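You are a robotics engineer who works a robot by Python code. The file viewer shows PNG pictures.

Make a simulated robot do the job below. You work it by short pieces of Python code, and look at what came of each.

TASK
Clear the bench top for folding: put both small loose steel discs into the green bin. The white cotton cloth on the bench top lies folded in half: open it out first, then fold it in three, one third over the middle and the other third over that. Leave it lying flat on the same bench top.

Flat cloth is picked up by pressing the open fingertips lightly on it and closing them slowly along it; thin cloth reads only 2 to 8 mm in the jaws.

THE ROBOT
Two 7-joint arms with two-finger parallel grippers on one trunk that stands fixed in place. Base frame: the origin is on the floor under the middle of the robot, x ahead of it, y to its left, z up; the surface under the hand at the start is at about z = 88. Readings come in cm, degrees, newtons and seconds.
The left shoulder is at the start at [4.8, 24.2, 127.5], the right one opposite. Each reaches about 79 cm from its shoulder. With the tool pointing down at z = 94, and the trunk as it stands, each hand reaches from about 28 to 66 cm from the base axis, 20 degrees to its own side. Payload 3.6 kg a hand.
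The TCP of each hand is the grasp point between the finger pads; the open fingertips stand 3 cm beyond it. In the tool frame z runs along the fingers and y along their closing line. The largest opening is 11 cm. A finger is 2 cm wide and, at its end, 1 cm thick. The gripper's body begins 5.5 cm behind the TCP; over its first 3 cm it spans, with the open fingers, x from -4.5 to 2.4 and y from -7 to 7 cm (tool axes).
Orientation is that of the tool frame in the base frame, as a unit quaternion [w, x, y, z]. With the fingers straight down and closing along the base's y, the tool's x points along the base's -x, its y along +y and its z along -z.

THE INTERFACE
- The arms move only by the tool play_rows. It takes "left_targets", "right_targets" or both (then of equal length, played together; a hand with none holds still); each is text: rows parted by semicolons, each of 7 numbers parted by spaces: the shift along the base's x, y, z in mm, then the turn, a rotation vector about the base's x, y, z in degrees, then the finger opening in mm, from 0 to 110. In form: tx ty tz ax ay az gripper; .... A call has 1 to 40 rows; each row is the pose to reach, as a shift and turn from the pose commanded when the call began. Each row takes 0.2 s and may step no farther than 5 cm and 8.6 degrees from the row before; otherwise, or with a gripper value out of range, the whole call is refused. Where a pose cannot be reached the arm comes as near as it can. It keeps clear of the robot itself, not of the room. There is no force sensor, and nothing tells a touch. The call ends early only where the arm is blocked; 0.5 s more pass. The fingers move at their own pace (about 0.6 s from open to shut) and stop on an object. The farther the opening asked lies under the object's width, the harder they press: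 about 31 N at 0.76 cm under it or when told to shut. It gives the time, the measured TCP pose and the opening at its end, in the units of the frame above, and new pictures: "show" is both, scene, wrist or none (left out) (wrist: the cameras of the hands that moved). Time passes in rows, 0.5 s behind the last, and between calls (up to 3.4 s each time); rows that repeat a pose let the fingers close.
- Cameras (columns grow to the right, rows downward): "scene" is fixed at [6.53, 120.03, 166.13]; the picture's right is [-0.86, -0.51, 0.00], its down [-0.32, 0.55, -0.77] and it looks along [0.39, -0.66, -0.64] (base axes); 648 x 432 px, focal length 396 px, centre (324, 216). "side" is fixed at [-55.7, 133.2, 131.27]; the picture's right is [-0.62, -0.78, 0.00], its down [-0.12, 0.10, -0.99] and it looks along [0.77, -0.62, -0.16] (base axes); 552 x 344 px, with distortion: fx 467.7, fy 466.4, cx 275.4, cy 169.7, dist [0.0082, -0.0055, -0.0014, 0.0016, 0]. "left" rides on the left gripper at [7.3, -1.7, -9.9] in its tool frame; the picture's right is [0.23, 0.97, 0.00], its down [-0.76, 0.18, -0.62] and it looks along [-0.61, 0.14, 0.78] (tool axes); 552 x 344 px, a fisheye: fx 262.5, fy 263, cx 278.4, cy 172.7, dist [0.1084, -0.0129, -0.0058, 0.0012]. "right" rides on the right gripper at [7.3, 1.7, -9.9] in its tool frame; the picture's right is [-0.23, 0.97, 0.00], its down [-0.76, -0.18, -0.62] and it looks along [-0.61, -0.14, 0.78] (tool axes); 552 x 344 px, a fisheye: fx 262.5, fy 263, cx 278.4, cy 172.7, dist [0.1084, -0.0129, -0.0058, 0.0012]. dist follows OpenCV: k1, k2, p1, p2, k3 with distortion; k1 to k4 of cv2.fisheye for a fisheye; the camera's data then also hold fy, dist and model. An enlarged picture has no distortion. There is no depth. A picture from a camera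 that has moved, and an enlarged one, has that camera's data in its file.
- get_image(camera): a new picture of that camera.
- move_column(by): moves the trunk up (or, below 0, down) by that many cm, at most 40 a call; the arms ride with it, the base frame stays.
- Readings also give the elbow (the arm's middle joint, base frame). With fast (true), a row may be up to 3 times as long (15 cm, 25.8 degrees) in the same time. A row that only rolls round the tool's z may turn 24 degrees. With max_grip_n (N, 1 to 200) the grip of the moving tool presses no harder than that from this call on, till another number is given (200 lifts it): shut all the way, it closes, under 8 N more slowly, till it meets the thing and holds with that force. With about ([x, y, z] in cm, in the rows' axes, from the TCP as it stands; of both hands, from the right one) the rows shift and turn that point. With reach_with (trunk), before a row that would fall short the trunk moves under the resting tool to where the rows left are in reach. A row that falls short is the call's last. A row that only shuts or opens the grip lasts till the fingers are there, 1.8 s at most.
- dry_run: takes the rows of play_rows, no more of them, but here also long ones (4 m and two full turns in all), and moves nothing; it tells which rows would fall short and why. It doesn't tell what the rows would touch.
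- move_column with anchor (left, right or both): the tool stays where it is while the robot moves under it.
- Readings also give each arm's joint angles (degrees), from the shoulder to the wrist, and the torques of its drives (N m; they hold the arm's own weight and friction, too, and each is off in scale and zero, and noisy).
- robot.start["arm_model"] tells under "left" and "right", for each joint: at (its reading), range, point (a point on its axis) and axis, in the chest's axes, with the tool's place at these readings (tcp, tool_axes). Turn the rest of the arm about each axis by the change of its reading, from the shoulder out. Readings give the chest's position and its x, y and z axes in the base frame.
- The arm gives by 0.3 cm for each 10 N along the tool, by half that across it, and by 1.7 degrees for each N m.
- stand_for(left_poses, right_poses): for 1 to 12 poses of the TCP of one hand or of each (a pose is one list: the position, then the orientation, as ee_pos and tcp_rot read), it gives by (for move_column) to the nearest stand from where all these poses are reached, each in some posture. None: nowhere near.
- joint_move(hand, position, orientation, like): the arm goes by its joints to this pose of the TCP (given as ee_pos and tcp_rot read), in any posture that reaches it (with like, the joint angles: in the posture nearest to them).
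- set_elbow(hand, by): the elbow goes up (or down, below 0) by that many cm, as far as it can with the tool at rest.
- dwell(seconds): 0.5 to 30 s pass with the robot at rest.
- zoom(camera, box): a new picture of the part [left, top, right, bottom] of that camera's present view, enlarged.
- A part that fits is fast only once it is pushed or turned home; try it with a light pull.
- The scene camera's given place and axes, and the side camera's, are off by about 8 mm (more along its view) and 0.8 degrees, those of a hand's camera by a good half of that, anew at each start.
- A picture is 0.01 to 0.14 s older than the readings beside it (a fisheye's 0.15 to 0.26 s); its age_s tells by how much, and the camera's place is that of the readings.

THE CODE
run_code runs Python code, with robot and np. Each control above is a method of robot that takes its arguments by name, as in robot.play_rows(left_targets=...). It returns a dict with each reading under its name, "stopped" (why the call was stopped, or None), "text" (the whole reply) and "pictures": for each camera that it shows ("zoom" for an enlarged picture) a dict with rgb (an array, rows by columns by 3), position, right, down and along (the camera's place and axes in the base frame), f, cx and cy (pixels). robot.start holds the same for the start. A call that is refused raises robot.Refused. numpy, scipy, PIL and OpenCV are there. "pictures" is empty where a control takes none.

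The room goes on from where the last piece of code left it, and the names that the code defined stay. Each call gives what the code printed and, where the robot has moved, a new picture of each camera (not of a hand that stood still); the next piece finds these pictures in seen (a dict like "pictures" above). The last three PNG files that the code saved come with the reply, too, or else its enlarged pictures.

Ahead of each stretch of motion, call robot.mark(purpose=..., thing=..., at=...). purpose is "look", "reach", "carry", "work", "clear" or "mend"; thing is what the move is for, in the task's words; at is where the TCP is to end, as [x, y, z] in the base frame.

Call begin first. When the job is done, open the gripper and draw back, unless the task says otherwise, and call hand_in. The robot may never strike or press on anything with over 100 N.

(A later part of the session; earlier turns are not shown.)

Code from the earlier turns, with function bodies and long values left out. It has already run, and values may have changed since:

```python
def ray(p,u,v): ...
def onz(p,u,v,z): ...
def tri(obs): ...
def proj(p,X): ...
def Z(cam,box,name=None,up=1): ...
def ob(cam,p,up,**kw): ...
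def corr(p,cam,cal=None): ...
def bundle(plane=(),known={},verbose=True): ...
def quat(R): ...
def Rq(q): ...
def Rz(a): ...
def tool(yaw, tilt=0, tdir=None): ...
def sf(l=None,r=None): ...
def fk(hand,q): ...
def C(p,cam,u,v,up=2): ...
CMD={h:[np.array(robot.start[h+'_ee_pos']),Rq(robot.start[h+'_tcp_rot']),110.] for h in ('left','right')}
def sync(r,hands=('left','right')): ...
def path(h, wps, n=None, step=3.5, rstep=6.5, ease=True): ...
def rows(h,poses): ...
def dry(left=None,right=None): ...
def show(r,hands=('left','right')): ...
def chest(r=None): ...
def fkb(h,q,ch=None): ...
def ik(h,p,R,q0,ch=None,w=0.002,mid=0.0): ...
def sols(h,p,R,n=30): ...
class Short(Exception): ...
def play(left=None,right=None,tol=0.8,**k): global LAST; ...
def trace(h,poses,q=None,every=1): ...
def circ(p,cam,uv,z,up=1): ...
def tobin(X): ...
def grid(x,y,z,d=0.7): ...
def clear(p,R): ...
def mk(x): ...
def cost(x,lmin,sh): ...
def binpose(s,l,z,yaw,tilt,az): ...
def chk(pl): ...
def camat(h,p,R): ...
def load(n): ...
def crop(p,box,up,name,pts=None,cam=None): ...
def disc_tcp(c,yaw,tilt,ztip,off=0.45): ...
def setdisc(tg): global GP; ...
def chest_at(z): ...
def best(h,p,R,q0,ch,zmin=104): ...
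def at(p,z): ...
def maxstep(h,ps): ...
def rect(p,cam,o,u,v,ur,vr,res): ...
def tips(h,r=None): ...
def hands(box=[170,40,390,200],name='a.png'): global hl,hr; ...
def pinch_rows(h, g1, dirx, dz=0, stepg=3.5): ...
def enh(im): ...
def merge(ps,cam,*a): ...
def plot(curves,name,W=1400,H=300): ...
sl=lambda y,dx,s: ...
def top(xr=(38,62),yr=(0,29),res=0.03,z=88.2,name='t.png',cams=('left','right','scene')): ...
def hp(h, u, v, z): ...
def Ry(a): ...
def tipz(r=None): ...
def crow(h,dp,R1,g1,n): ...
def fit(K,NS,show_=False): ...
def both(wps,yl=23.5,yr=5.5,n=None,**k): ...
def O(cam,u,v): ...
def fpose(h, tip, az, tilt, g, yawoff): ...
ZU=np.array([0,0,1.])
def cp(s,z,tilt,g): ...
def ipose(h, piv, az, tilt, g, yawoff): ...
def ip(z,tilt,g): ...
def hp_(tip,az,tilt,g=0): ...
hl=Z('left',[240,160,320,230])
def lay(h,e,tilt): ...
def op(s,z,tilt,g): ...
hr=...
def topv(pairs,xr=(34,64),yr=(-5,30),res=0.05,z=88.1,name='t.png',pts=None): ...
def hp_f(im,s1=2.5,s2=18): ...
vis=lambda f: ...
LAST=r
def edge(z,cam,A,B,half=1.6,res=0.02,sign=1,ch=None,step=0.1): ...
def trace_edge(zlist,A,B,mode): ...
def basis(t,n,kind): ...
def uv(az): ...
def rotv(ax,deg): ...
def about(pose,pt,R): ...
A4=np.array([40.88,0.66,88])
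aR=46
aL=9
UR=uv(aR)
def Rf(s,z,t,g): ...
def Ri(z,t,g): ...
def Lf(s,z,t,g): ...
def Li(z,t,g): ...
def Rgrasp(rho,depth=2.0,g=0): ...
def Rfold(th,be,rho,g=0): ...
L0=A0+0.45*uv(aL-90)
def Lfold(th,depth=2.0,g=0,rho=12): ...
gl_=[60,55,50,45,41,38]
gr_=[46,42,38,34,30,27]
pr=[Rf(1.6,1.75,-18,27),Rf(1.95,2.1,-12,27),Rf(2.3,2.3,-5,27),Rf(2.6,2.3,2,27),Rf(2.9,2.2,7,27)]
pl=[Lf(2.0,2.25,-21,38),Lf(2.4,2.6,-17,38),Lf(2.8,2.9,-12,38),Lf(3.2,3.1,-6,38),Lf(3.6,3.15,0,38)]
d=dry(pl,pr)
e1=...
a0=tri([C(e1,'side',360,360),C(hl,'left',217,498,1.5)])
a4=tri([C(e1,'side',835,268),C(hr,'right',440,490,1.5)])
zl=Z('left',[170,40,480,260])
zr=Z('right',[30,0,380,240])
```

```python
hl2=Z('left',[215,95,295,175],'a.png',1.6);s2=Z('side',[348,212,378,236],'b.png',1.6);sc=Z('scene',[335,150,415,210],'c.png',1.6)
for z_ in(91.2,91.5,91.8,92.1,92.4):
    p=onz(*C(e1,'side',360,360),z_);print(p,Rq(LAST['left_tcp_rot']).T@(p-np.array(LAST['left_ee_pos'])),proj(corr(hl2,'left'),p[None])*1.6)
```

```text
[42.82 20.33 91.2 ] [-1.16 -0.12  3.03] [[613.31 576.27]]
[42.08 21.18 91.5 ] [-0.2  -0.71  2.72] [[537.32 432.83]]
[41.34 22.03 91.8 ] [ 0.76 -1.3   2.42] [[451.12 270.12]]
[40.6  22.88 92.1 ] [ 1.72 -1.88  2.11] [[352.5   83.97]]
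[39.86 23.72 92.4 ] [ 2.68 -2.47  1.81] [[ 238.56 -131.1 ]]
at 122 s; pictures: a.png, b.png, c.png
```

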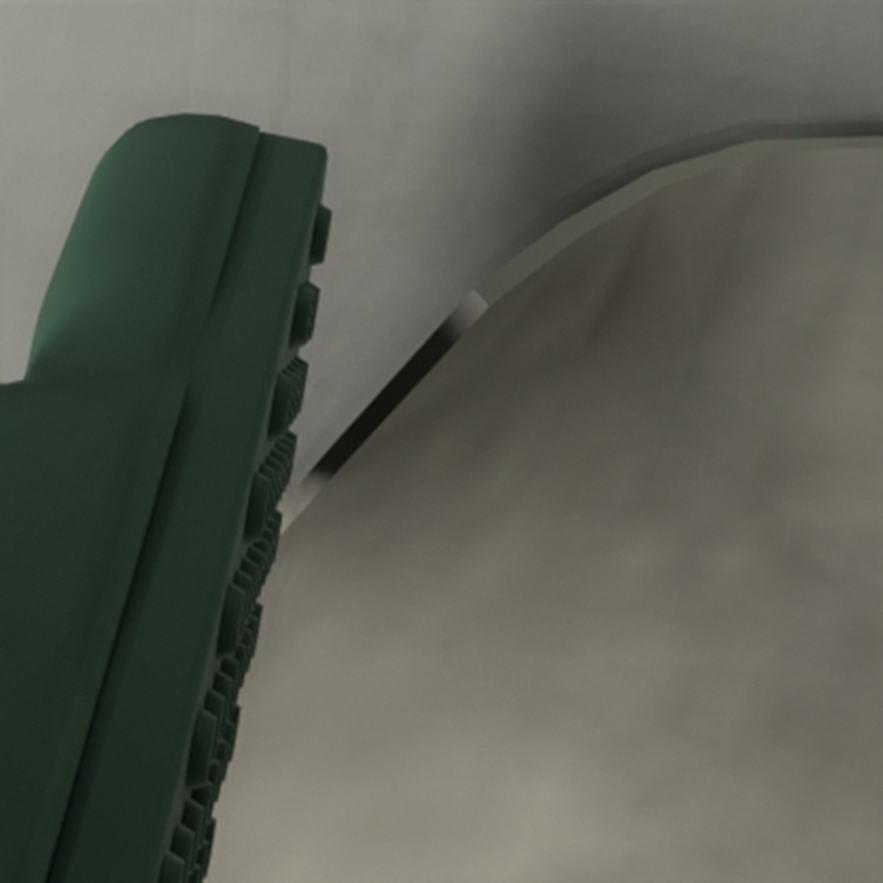

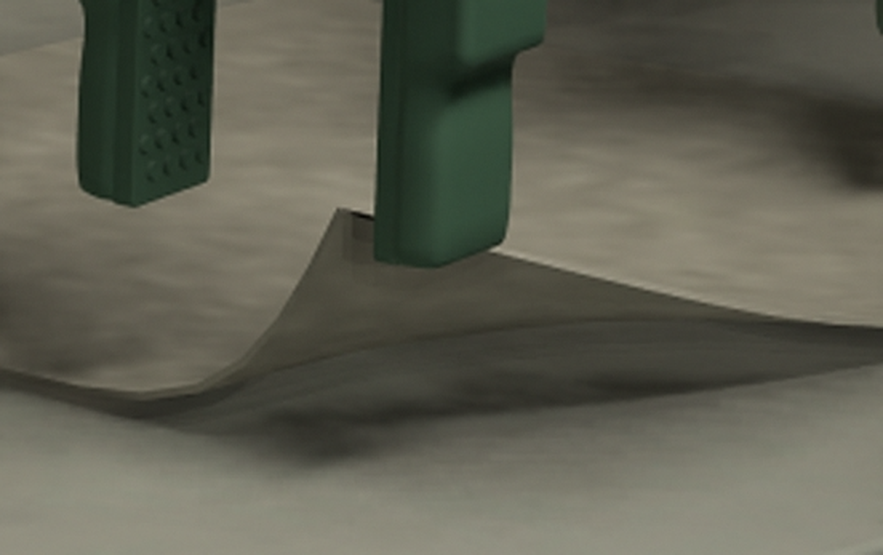

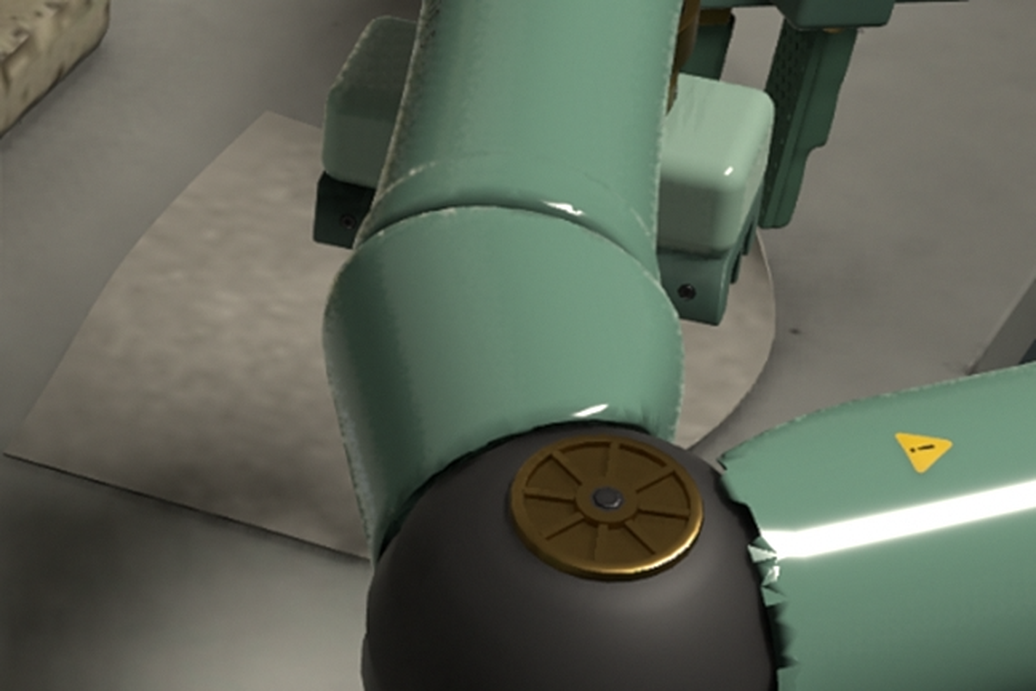

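```python
B4=np.array([45.6,0.72,88]);A3=np.array([40.2,6.0,88]);B0=np.array([43.7,22.15,88])
hinge=(B0-B4)/np.linalg.norm(B0-B4);dg=(A3-B4)/np.linalg.norm(A3-B4)
side_=uv(aR+90)
off=0.2*side_   # the tip lies 0.2 cm to the inner side of the pad's middle
apex=A4+3.15*UR+2.8*ZU+off
def Rg(s,z,t,rho,g):
    P=fpose('right',A4+off+s*UR+z*ZU,aR,t,g,90);return about(P,apex,rotv(UR,-rho))
pr=[Rg(3.05,1.85,6,6,27),Rg(3.15,1.35,5,12,27),(*Rg(3.2,1.1,4,17,20)[:2],27),(*Rg(3.2,1.1,3,18,12)[:2],20),(*Rg(3.2,1.1,2,18,5)[:2],12),(*Rg(3.2,1.1,2,18,2)[:2],5),(*Rg(3.2,1.1,2,18,2)[:2],0)]
L0=L0+0.2*uv(aL+90)
pl=path('left',[Lf(4.4,2.95,3,38)],n=7)
print(maxstep('left',pl),maxstep('right',pr));d=dry(pl,pr)
if d['text'].startswith('every'):
    robot.mark(purpose='reach',thing='white cotton cloth',at=list(map(float,pr[-1][0])))
    r=play(pl,pr);tipz()
    hands([190,40,400,200]);e1=Z('side',[335,195,410,245],'b.png',2)
```

```text
(np.float64(0.12982348721841971), np.float64(0.5735863863677115)) (np.float64(0.6069910913128027), np.float64(6.08268739752707))
every row is in reach
t 124.2 stopped None
left [43.25 21.89 94.08] err [-0.08  0.01  0.03] rot [ 0.35 -0.47  0.75] w 3.72 elbow [30.46, 47.73, 107.71] 
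  q [93.6, 53.7, -73.4, 126.7, 130.9, -124.7, 34.9] tau [9.92, 1.08, 6.27, -0.87, 0.06, -0.01, -0.12]
right [42.52  3.33 92.07] err [-0.15 -0.05  0.03] rot [ 0.12 -0.11  0.19] w 0.19 elbow [39.48, -20.22, 120.66] 
  q [123.9, -2.2, -108.4, 104.3, -115.3, 97.0, 117.4] tau [13.76, 3.89, 6.05, -2.21, -0.14, -0.07, 0.05]
["left joints allow a turn about the tool's z of: [230.0, -150.0]", "right joints allow a turn about the tool's z of: [80.0, -290.0]"]
chest [8.25, 0.06, 110.86]
left tips [41.52 21.61 90.97] [45.34 22.26 91.2 ]
right tips [43.39  2.9  89.23] [43.15  2.64 89.21]
at 124 s; pictures: scene, right, left, side, a.png, b.png
```

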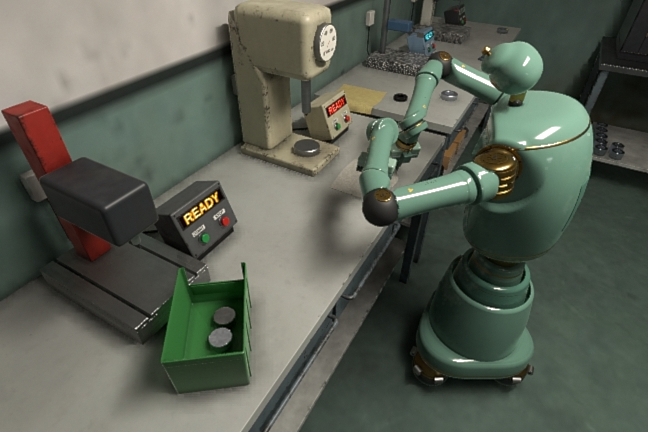

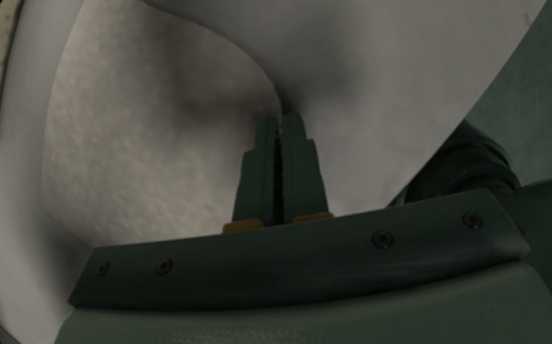

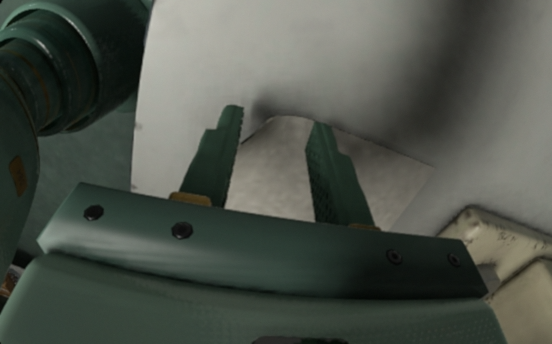

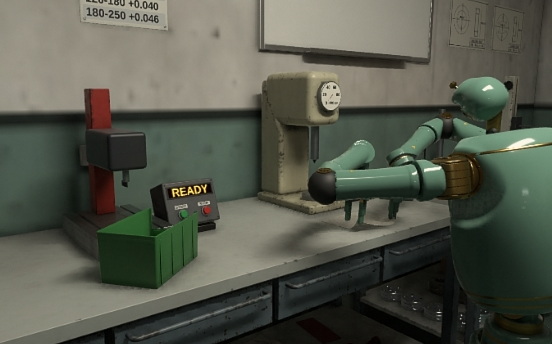

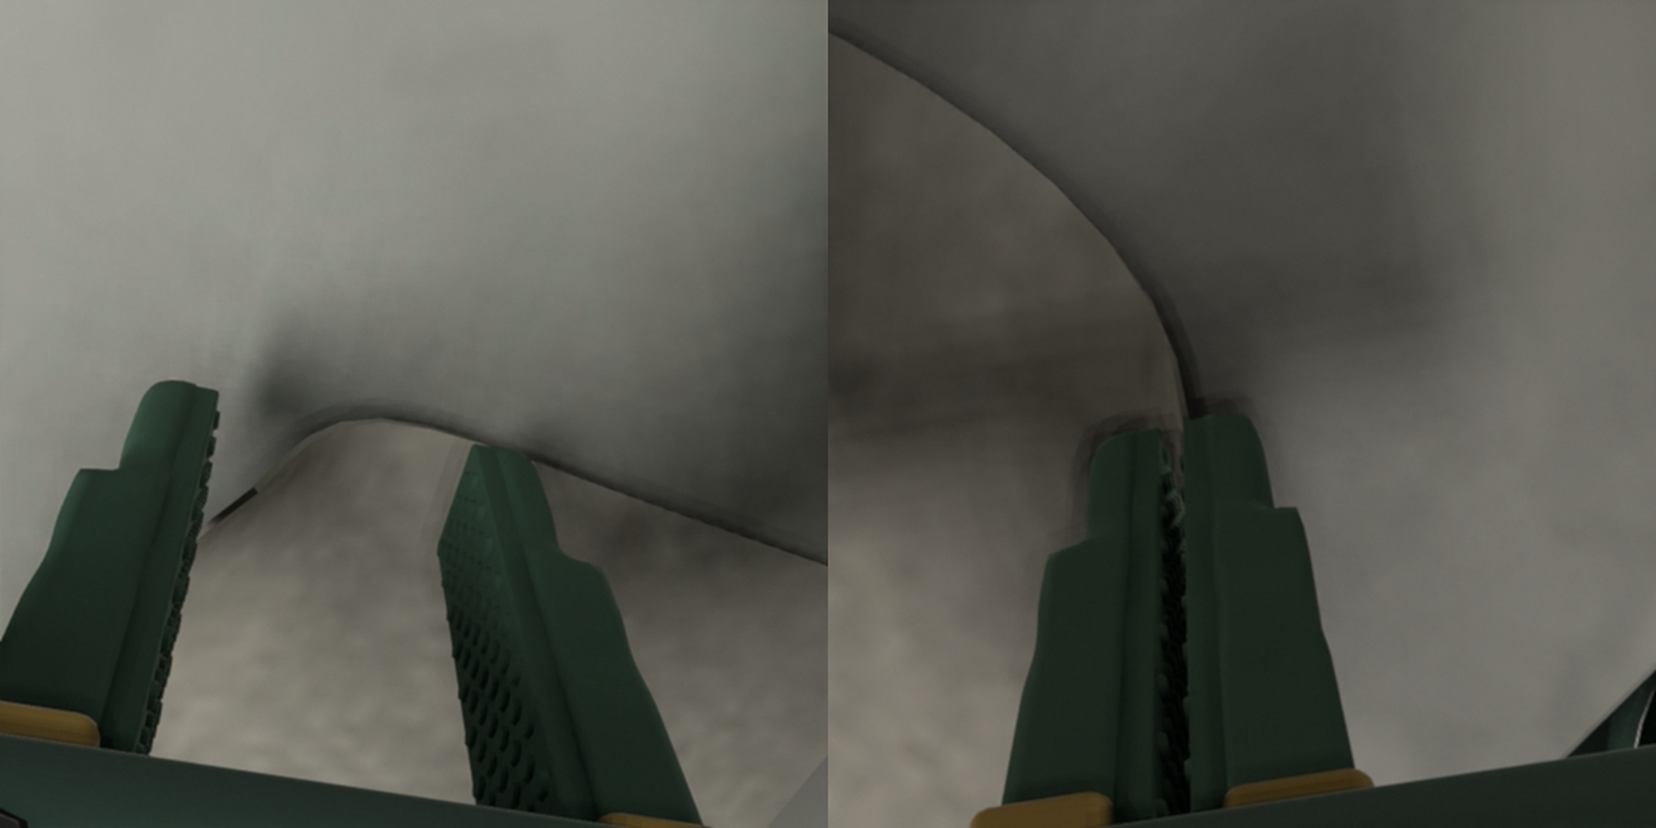

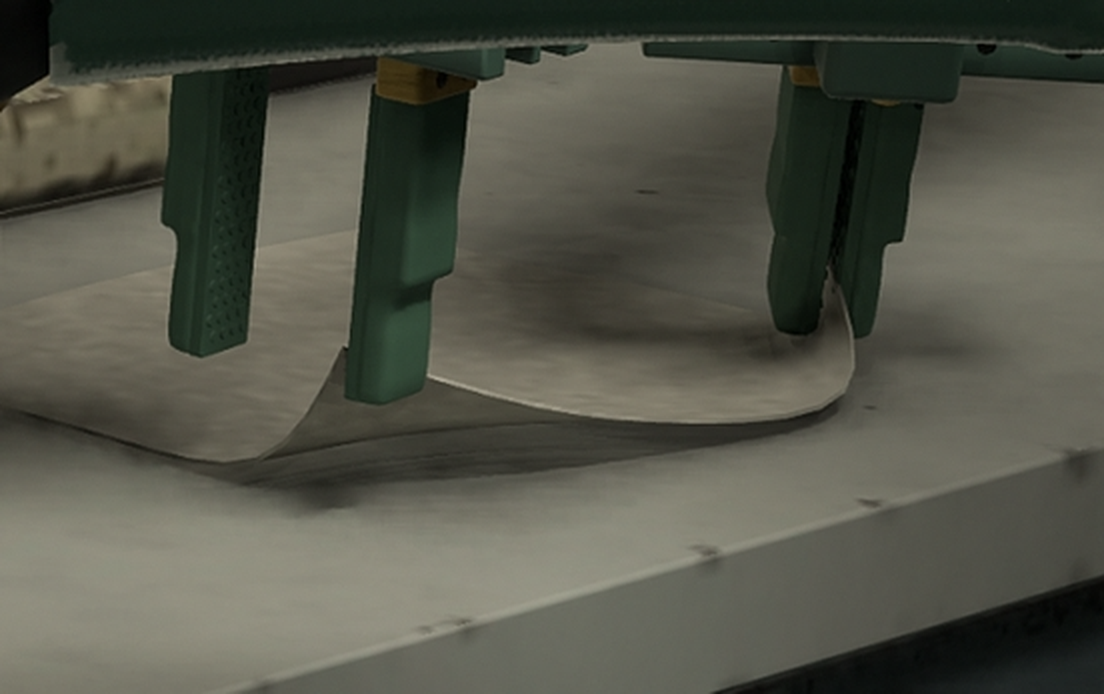

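```python
a0=tri([C(e1,'side',344,348),C(hl,'left',256,489,1.5)]);print(a0,Rq(LAST['left_tcp_rot']).T@(a0[0]-np.array(LAST['left_ee_pos'])))
zl=Z('left',[170,40,480,260]);zr=Z('right',[0,0,380,260])
topv([(zl,'left'),(zr,'right')],name='t.png')
e2=Z('side',[290,195,410,250],'b.png',2)
```

```text
(array([42.29, 21.51, 91.79]), [0.01, 0.01]) [-0.22 -1.15  2.22]
at 124 s; pictures: t.png, b.png
```

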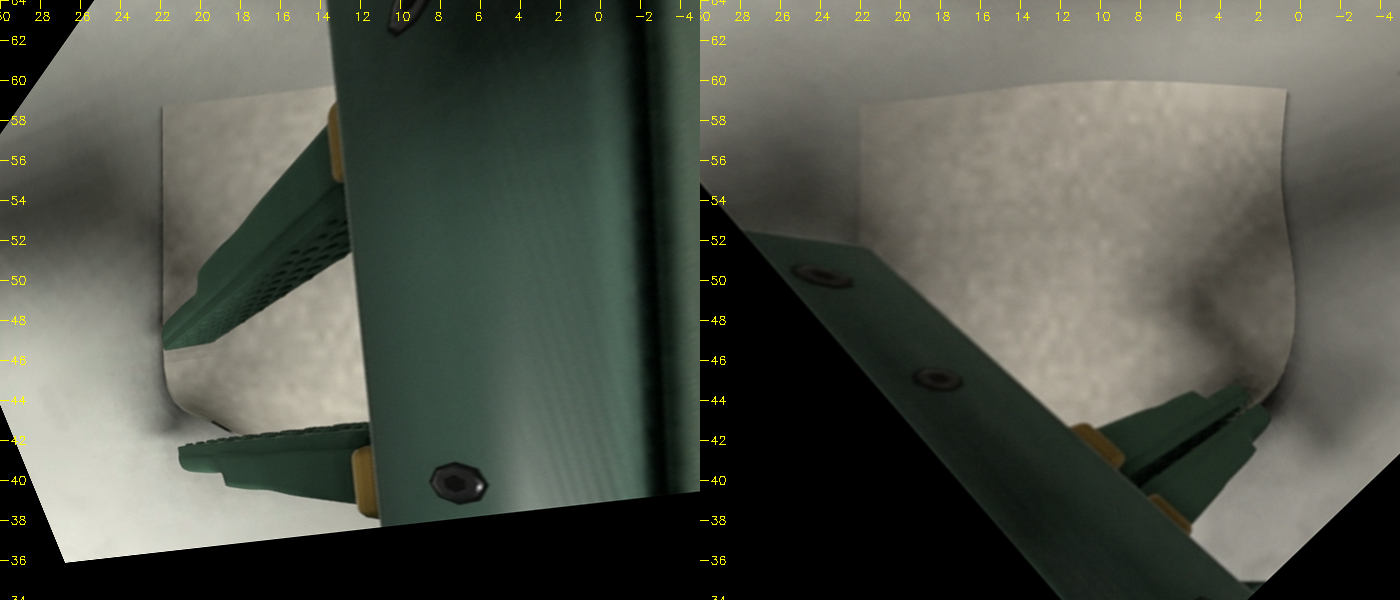

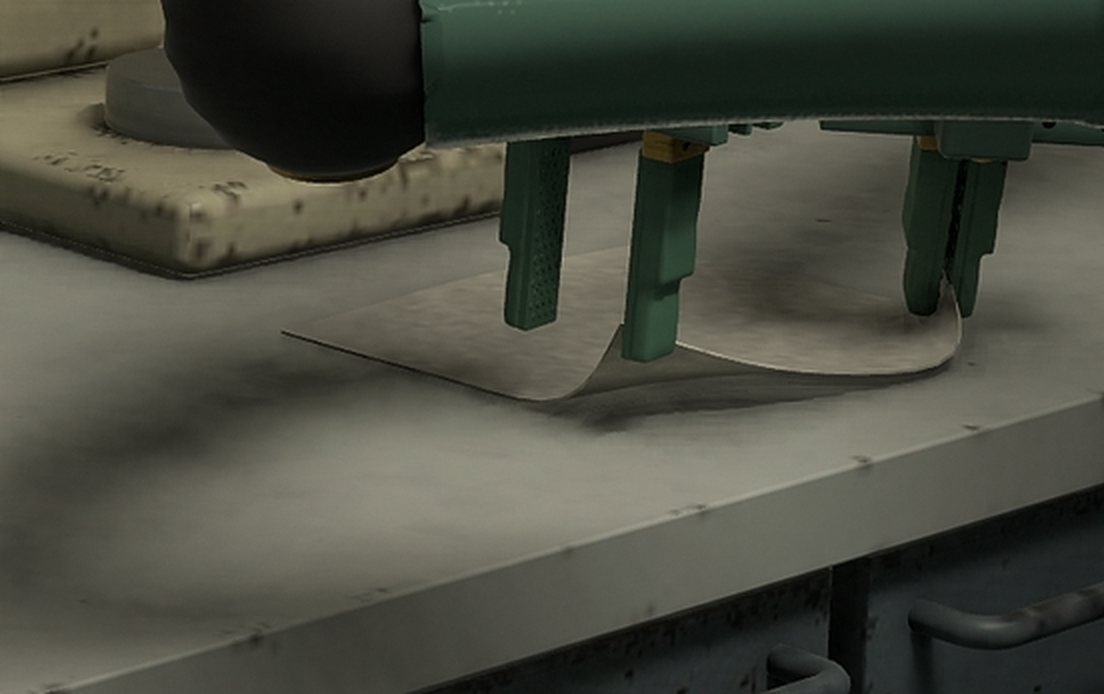

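```python
B4=np.array([45.7,0.45,88.1]);A3=np.array([40.4,6.1,88.1]);B0=np.array([44.9,21.95,88.1])
hinge=(B0-B4)/np.linalg.norm(B0-B4);dg=(A3-B4)/np.linalg.norm(A3-B4)
G0=tuple(CMD['right']);apexR=np.array([43.1,3.15,90.95])
def Rfold(th,be,lift=0.0,g=0):
    Rm=rotv(hinge,th)@rotv(dg,be-90);p,R,_=about(G0,B4,Rm);a=Rm@(apexR-B4)
    return p+lift*a/np.linalg.norm(a),R,g
for th,be in[(0,90),(25,65),(50,40),(75,15),(90,0),(125,0)]:
    p,R,g=Rfold(th,be);print(th,p.round(1),R[:,2].round(2),R[:,1].round(2),(B4+rotv(hinge,th)@rotv(dg,be-90)@(apexR-B4)).round(1),(B4+rotv(hinge,th)@(A3-B4)).round(1))
ts=np.linspace(0,1,9)[1:]
pr=[Rfold(78*t,90-80*t,0.35*min(1,2*t)) for t in ts]
p,R,g=CMD['left']
pl=path('left',[(p+np.array([0.15,-0.5,0.1]),Rz(-2)@R,38)],n=8)
print(maxstep('left',pl),maxstep('right',pr));d=dry(pl,pr)
if d['text'].startswith('every'):
    robot.mark(purpose='work',thing='white cotton cloth',at=list(map(float,pr[-1][0])))
    r=play(pl,pr);tipz()
    hands([190,40,400,200]);e1=Z('side',[325,195,400,245],'b.png',2)
```

```text
0 [42.7  3.4 92. ] [ 0.25 -0.19 -0.95] [-0.69 -0.73 -0.03] [43.1  3.2 91. ] [40.4  6.1 88.1]
25 [43.3  2.3 93. ] [ 0.13  0.07 -0.99] [-0.74 -0.66 -0.14] [43.6  2.4 91.9] [40.9  6.1 90.2]
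50 [44.2  1.5 93.6] [ 0.05  0.27 -0.96] [-0.86 -0.48 -0.18] [44.4  1.8 92.4] [42.2  6.2 92. ]
75 [45.   1.1 93.8] [ 0.03  0.38 -0.92] [-0.97 -0.23 -0.13] [45.2  1.4 92.7] [44.2  6.2 93. ]
90 [45.5  1.  93.8] [ 0.04  0.39 -0.92] [-1.   -0.06 -0.06] [45.6  1.4 92.7] [45.5  6.3 93.2]
125 [48.8  1.2 92.9] [-0.5   0.37 -0.78] [-0.85 -0.06  0.52] [48.3  1.5 91.9] [48.4  6.4 92.3]
(np.float64(0.08737386633844771), np.float64(0.32877767766374755)) (np.float64(0.649391182502291), np.float64(6.919227293623281))
every row is in reach
t 126.4 stopped None
left [43.35 21.25 94.14] err [-0.13 -0.13 -0.01] rot [ 0.14 -0.24  0.79] w 3.72 elbow [30.98, 47.56, 107.72] 
  q [93.6, 52.6, -73.3, 126.2, 131.1, -124.8, 33.7] tau [9.8, 0.15, 6.15, -0.64, -0.03, 0.02, -0.05]
right [44.89  0.94 94.19] err [-0.02 -0.16  0.06] rot [-0.03 -0.18 -0.13] w 0.19 elbow [39.7, -35.52, 111.95] 
  q [105.4, 25.8, -90.1, 113.5, -113.3, 79.0, 144.3] tau [15.06, 1.76, 7.46, -0.26, -0.17, -0.45, 0.18]
["left joints allow a turn about the tool's z of: [230.0, -150.0]", "right joints allow a turn about the tool's z of: [30.0, -320.0]"]
chest [8.24, 0.05, 110.86]
left tips [41.6  21.02 91.03] [45.44 21.54 91.26]
right tips [45.26  2.14 91.46] [44.92  2.08 91.41]
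at 126 s; pictures: scene, right, left, side, a.png, b.png
```

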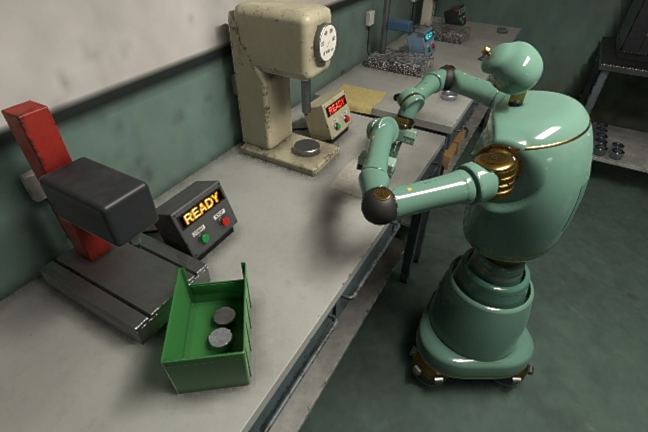

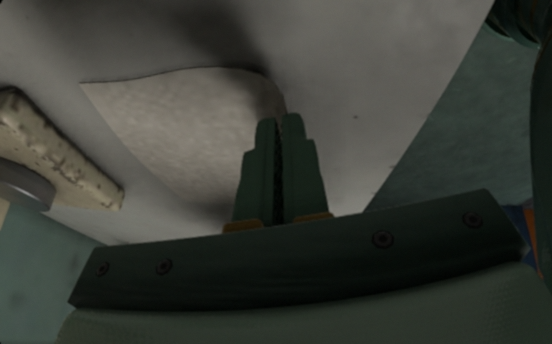

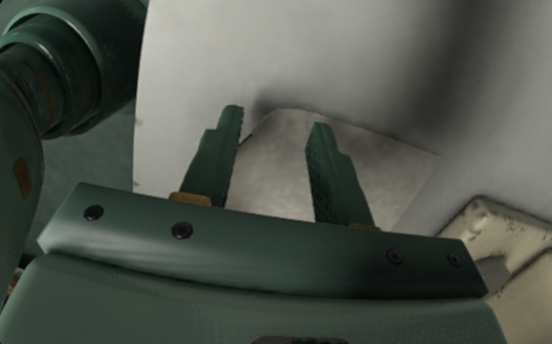

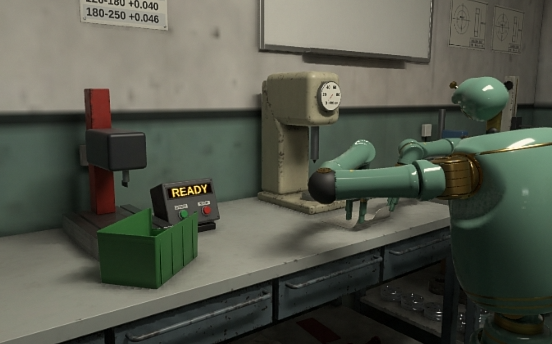

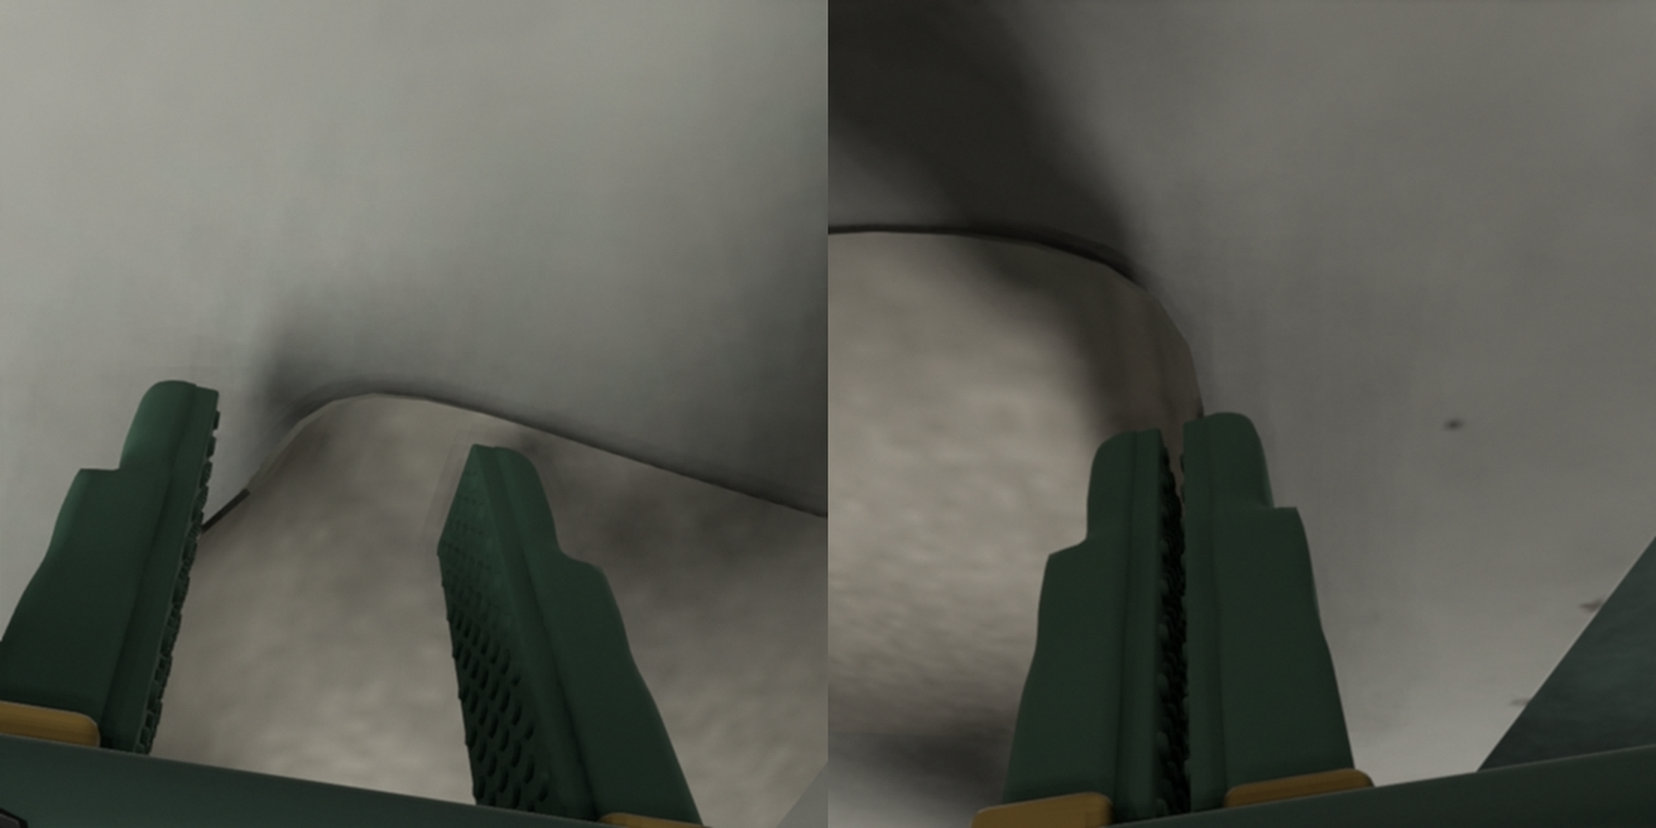

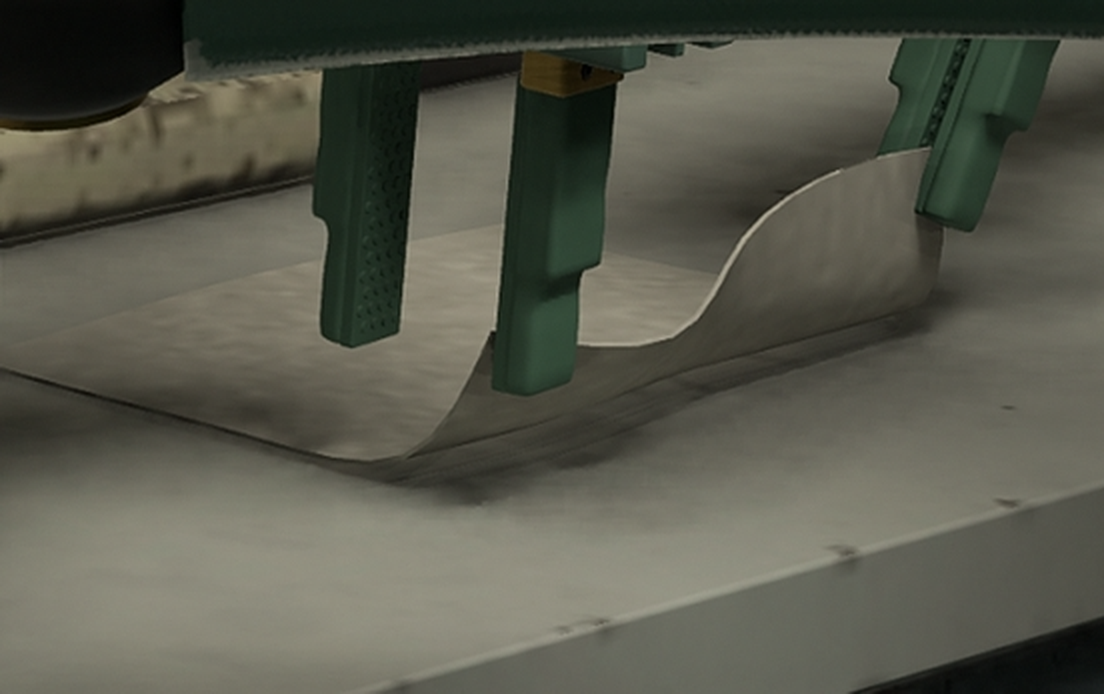

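```python
a0=tri([C(e1,'side',492,333),C(hl,'left',245,490,1.5)]);print(a0,Rq(LAST['left_tcp_rot']).T@(a0[0]-np.array(LAST['left_ee_pos'])))
aL2=7;U2L=uv(aL2)
p,R,g=CMD['left'];pad=p+R@np.array([0,-1.9,3]);print('pad',pad)
ct=np.array([pad[0],pad[1],91.7])
def Lg(depth,t,rho,g,gc=None):
    zt=tool(aL2-90,t,aL2)[:,2];P=fpose('left',ct+depth*zt,aL2,t,g,-90);P=about(P,ct,rotv(U2L,-rho));return P[0],P[1],g if gc is None else gc
pl=[Lg(1.1,7,3,38),Lg(1.5,11,7,38),Lg(1.8,13,10,30,38),Lg(1.8,13,10,21,30),Lg(1.8,13,10,12,21),Lg(1.8,13,10,5,12),Lg(1.8,13,10,2,5),Lg(1.8,13,10,2,0)]
print(maxstep('left',pl));trace('left',pl,every=3);d=dry(pl,None)
if d['text'].startswith('every') and a0[1][0]<0.2:
    robot.mark(purpose='reach',thing='white cotton cloth',at=list(map(float,pl[-1][0])))
    r=play(pl,None);tipz()
    hands([190,40,400,200]);e1=Z('side',[325,195,400,245],'b.png',2)
```

```text
(array([42.2 , 21.31, 92.13]), [0.02, 0.02]) [ 0.21 -1.24  1.94]
pad [41.76 21.17 91.05]
(np.float64(0.515108871107263), np.float64(5.6562797348858584))
1 [43.38 21.48 93.81] [  90.   55.  -70.  129.  125. -121.   30.] 0.00 [ 30.  48. 107.]
4 [42.47 21.51 93.08] [  81.   61.  -64.  137.  112. -110.   25.] 0.00 [ 27.  50. 105.]
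7 [41.56 21.36 92.87] [  81.   62.  -64.  139.  112. -110.   27.] 0.00 [ 27.  50. 105.]
8 [41.56 21.36 92.87] [  81.   62.  -64.  139.  112. -110.   27.] 0.00 [ 27.  50. 105.]
every row is in reach
t 128.6 stopped None
left [41.5  21.26 92.79] err [-0.06 -0.1  -0.08] rot [-0.08 -0.8   0.76] w 0.2 elbow [26.24, 50.11, 104.85] 
  q [80.7, 61.6, -63.5, 139.2, 111.3, -109.8, 27.8] tau [7.29, 1.78, 5.27, -0.62, -0.08, 0.12, -0.13]
["left joints allow a turn about the tool's z of: [230.0, -150.0]"]
chest [8.24, 0.05, 110.86]
left tips [42.1  20.81 89.88] [42.45 20.88 89.96]
right tips [45.23  2.13 91.45] [44.89  2.07 91.4 ]
at 129 s; pictures: scene, left, side, a.png, b.png
```

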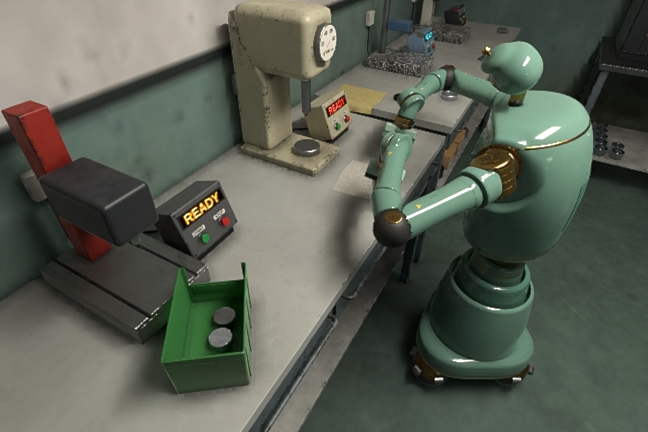

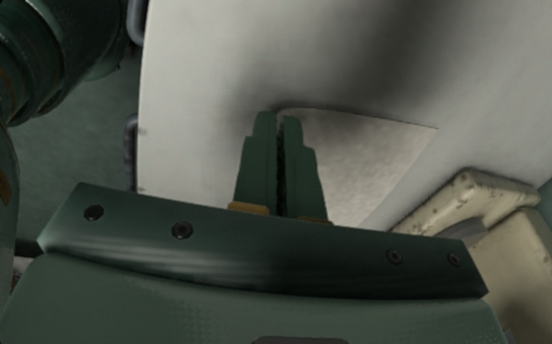

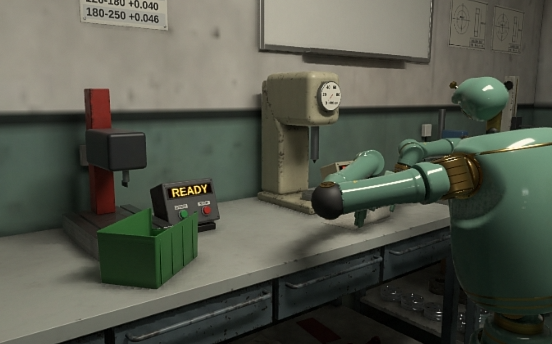

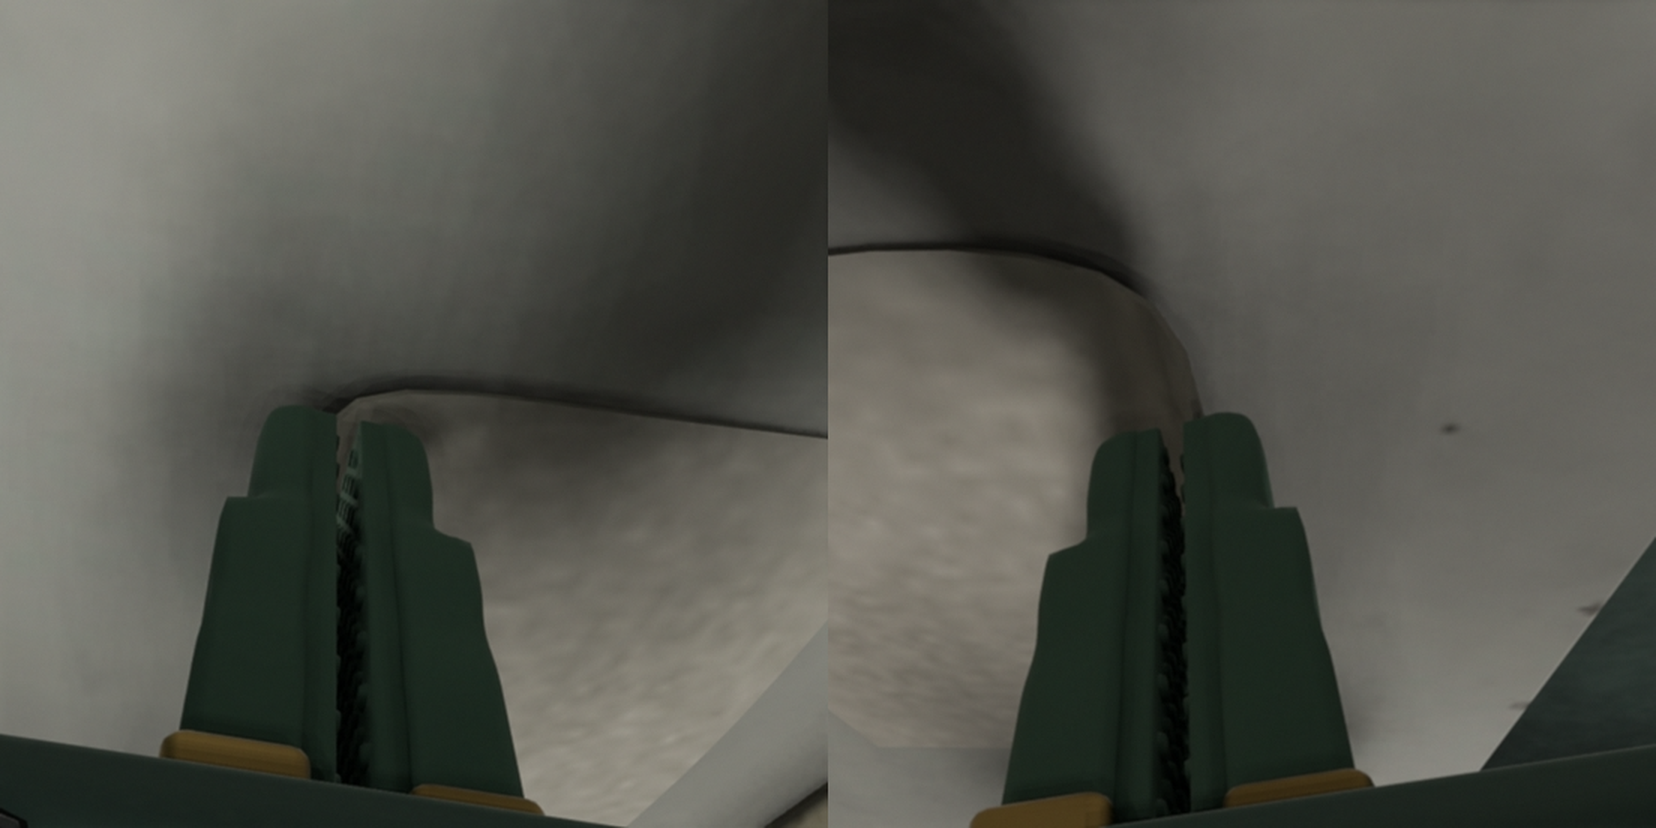

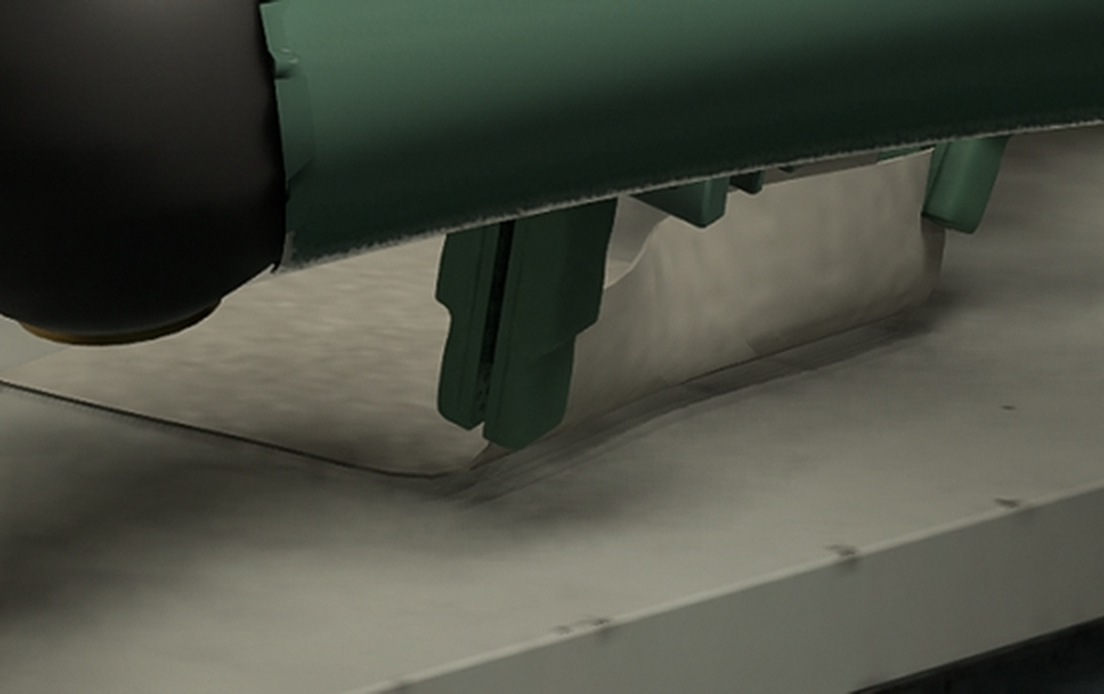

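```python
zl=Z('left',[200,40,480,260]);zr=Z('right',[40,0,330,240]);sc=Z('scene',[325,150,415,215],'c.png',1.6)
topv([(zl,'left'),(zr,'right')],name='t.png')
def second(FLp,FRp,az0):
    aF=180+az0+42;UF=uv(aF);aG=180+az0;UG=uv(aG)
    f=lambda s,z,t,g:fpose('left',FLp+s*UF+z*ZU,aF,t,g,90)
    ap=FLp+3.6*UF+2.9*ZU
    g_=about(f(3.5,1.1,2,2),ap,rotv(UF,-18))
    Bp=FLp+4.8*UG;hg=uv(aG+90);dgv=uv(aF+90)
    sl=[f(-0.9,3,2,46),f(-0.9,0,2,46),f(1.3,1.3,-20,27),f(2.9,2.2,7,27),g_]+[about(g_,Bp,rotv(hg,th)@rotv(dgv,be-90)) for th,be in[(40,50),(80,10),(110,0),(135,0)]]
    k=lambda s,z,t,g:fpose('right',FRp+s*UG+z*ZU,aG,t,g,-90)
    g2=k(4.5,1.9,13,2)
    sr=[k(-0.9,3,2,60),k(-0.9,0,2,60),k(1.7,1.9,-22,38),k(3.6,3.1,0,38),g2]+[about(g2,FRp+5.3*UG,rotv(hg,t)) for t in(20,40,58)]
    return sl,sr
for dx in(0,-2.5):
    sl,sr=second(np.array([57+dx,23,88.]),np.array([59.5+dx,1.8,88.]),6)
    print('dx',dx,'left',sl[0][1][:,0].round(2));trace('left',sl);print('right',sr[0][1][:,0].round(2));trace('right',sr)
```

```text
dx 0 left [-0.74  0.67 -0.  ]
1 [56.13 22.04 94.08] [  98.   40.  -77.   90.  130. -123.   50.] 0.00 [ 36.  42. 109.]
2 [56.13 22.04 91.08] [  94.   40.  -77.   90.  125. -120.   48.] 0.00 [ 36.  42. 107.]
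3 [54.59 20.33 91.66] [  98.   38.  -85.  105.  113. -126.   68.] 0.00 [ 37.  41. 108.]
4 [54.41 20.12 93.34] [  95.   40.  -75.   92.  133. -122.   52.] 0.00 [ 36.  42. 108.]
5 [54.94 20.15 92.04] [ 103.   29.  -91.   79.  146. -136.   59.] 0.00 [ 39.  37. 111.]
6 [53.7  21.76 93.15] [  91.   46.  -70.   96.  131. -116.   35.] 0.00 [ 33.  45. 106.]
7 [52.53 22.54 93.39] [  79.   52.  -57.  101.  129. -108.    3.] 0.00 [ 30.  47. 103.]
8 [50.45 22.35 93.1 ] [ 68.  60. -49. 121. 105. -92.  -8.] 0.00 [ 26.  50. 102.]
9 [48.47 22.15 91.87] [ 50.  68. -45. 138.  65. -71.  -8.] 0.01 [ 20.  52. 101.]
right [ 0.1  -0.99  0.  ]
1 [57.52  1.59 94.1 ] [ 113.    1. -102.   61. -107.  104.  111.] 0.01 [ 41. -22. 115.]
2 [57.52  1.59 91.1 ] [ 109.    1. -102.   62. -108.  101.  112.] 0.00 [ 41. -22. 113.]
3 [54.94  1.32 91.97] [ 110.   11. -100.   94. -133.   92.  143.] 0.00 [ 41. -27. 114.]
4 [54.03  1.23 94.1 ] [ 111.    6.  -96.   77. -115.  105.  120.] 0.00 [ 41. -25. 114.]
5 [55.6   1.39 92.85] [ 109.   -2.  -99.   54. -108.  115.  101.] 0.00 [ 41. -20. 113.]
6 [53.87  1.21 93.02] [ 108.    9.  -94.   84. -124.  103.  127.] 0.00 [ 41. -26. 113.]
7 [52.18  1.03 92.6 ] [ 107.   13.  -96.  105. -145.   99.  148.] 0.00 [ 41. -29. 112.]
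8 [50.87  0.89 91.74] [ 113.   11. -109.  117. -164.   98.  169.] 0.00 [ 41. -28. 115.]
dx -2.5 left [-0.74  0.67 -0.  ]
1 [53.63 22.04 94.08] [  98.   44.  -78.   97.  131. -122.   53.] 0.00 [ 35.  44. 109.]
2 [53.63 22.04 91.08] [  94.   44.  -77.   98.  126. -119.   51.] 0.00 [ 34.  44. 107.]
3 [52.09 20.33 91.66] [  99.   40.  -87.  112.  115. -126.   72.] 0.00 [ 36.  42. 109.]
4 [51.91 20.12 93.34] [  95.   43.  -76.   99.  134. -121.   55.] 0.00 [ 35.  43. 108.]
5 [52.44 20.15 92.04] [ 104.   32.  -92.   87.  146. -134.   63.] 0.00 [ 38.  38. 111.]
6 [51.2  21.76 93.15] [  91.   49.  -72.  103.  131. -114.   38.] 0.00 [ 32.  46. 107.]
7 [50.03 22.54 93.39] [  80.   56.  -59.  108.  129. -104.    4.] 0.00 [ 29.  49. 104.]
8 [47.95 22.35 93.1 ] [ 69.  65. -52. 127. 105. -88.  -6.] 0.00 [ 24.  51. 103.]
9 [45.97 22.15 91.87] [ 53.  73. -51. 144.  61. -68.  -3.] 0.01 [ 19.  53. 103.]
right [ 0.1  -0.99  0.  ]
1 [55.02  1.59 94.1 ] [ 113.    4. -101.   71. -107.  102.  117.] 0.01 [ 41. -23. 116.]
2 [55.02  1.59 91.1 ] [ 110.    4. -102.   71. -108.   99.  119.] 0.00 [ 41. -23. 114.]
3 [52.44  1.32 91.97] [ 111.   12. -101.  100. -133.   92.  148.] 0.00 [ 41. -28. 114.]
4 [51.53  1.23 94.1 ] [ 111.    8.  -96.   84. -114.  104.  126.] 0.00 [ 41. -26. 115.]
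5 [53.1   1.39 92.85] [ 109.    2.  -99.   64. -107.  113.  109.] 0.00 [ 41. -22. 113.]
6 [51.37  1.21 93.02] [ 109.   10.  -94.   91. -123.  102.  133.] 0.00 [ 41. -27. 113.]
7 [49.68  1.03 92.6 ] [ 109.   13.  -98.  110. -145.  100.  153.] 0.00 [ 41. -29. 113.]
8 [48.37  0.89 91.74] [ 114.   10. -110.  121. -164.  101.  172.] 0.25 [ 41. -27. 116.]
at 129 s; pictures: c.png, t.png
```

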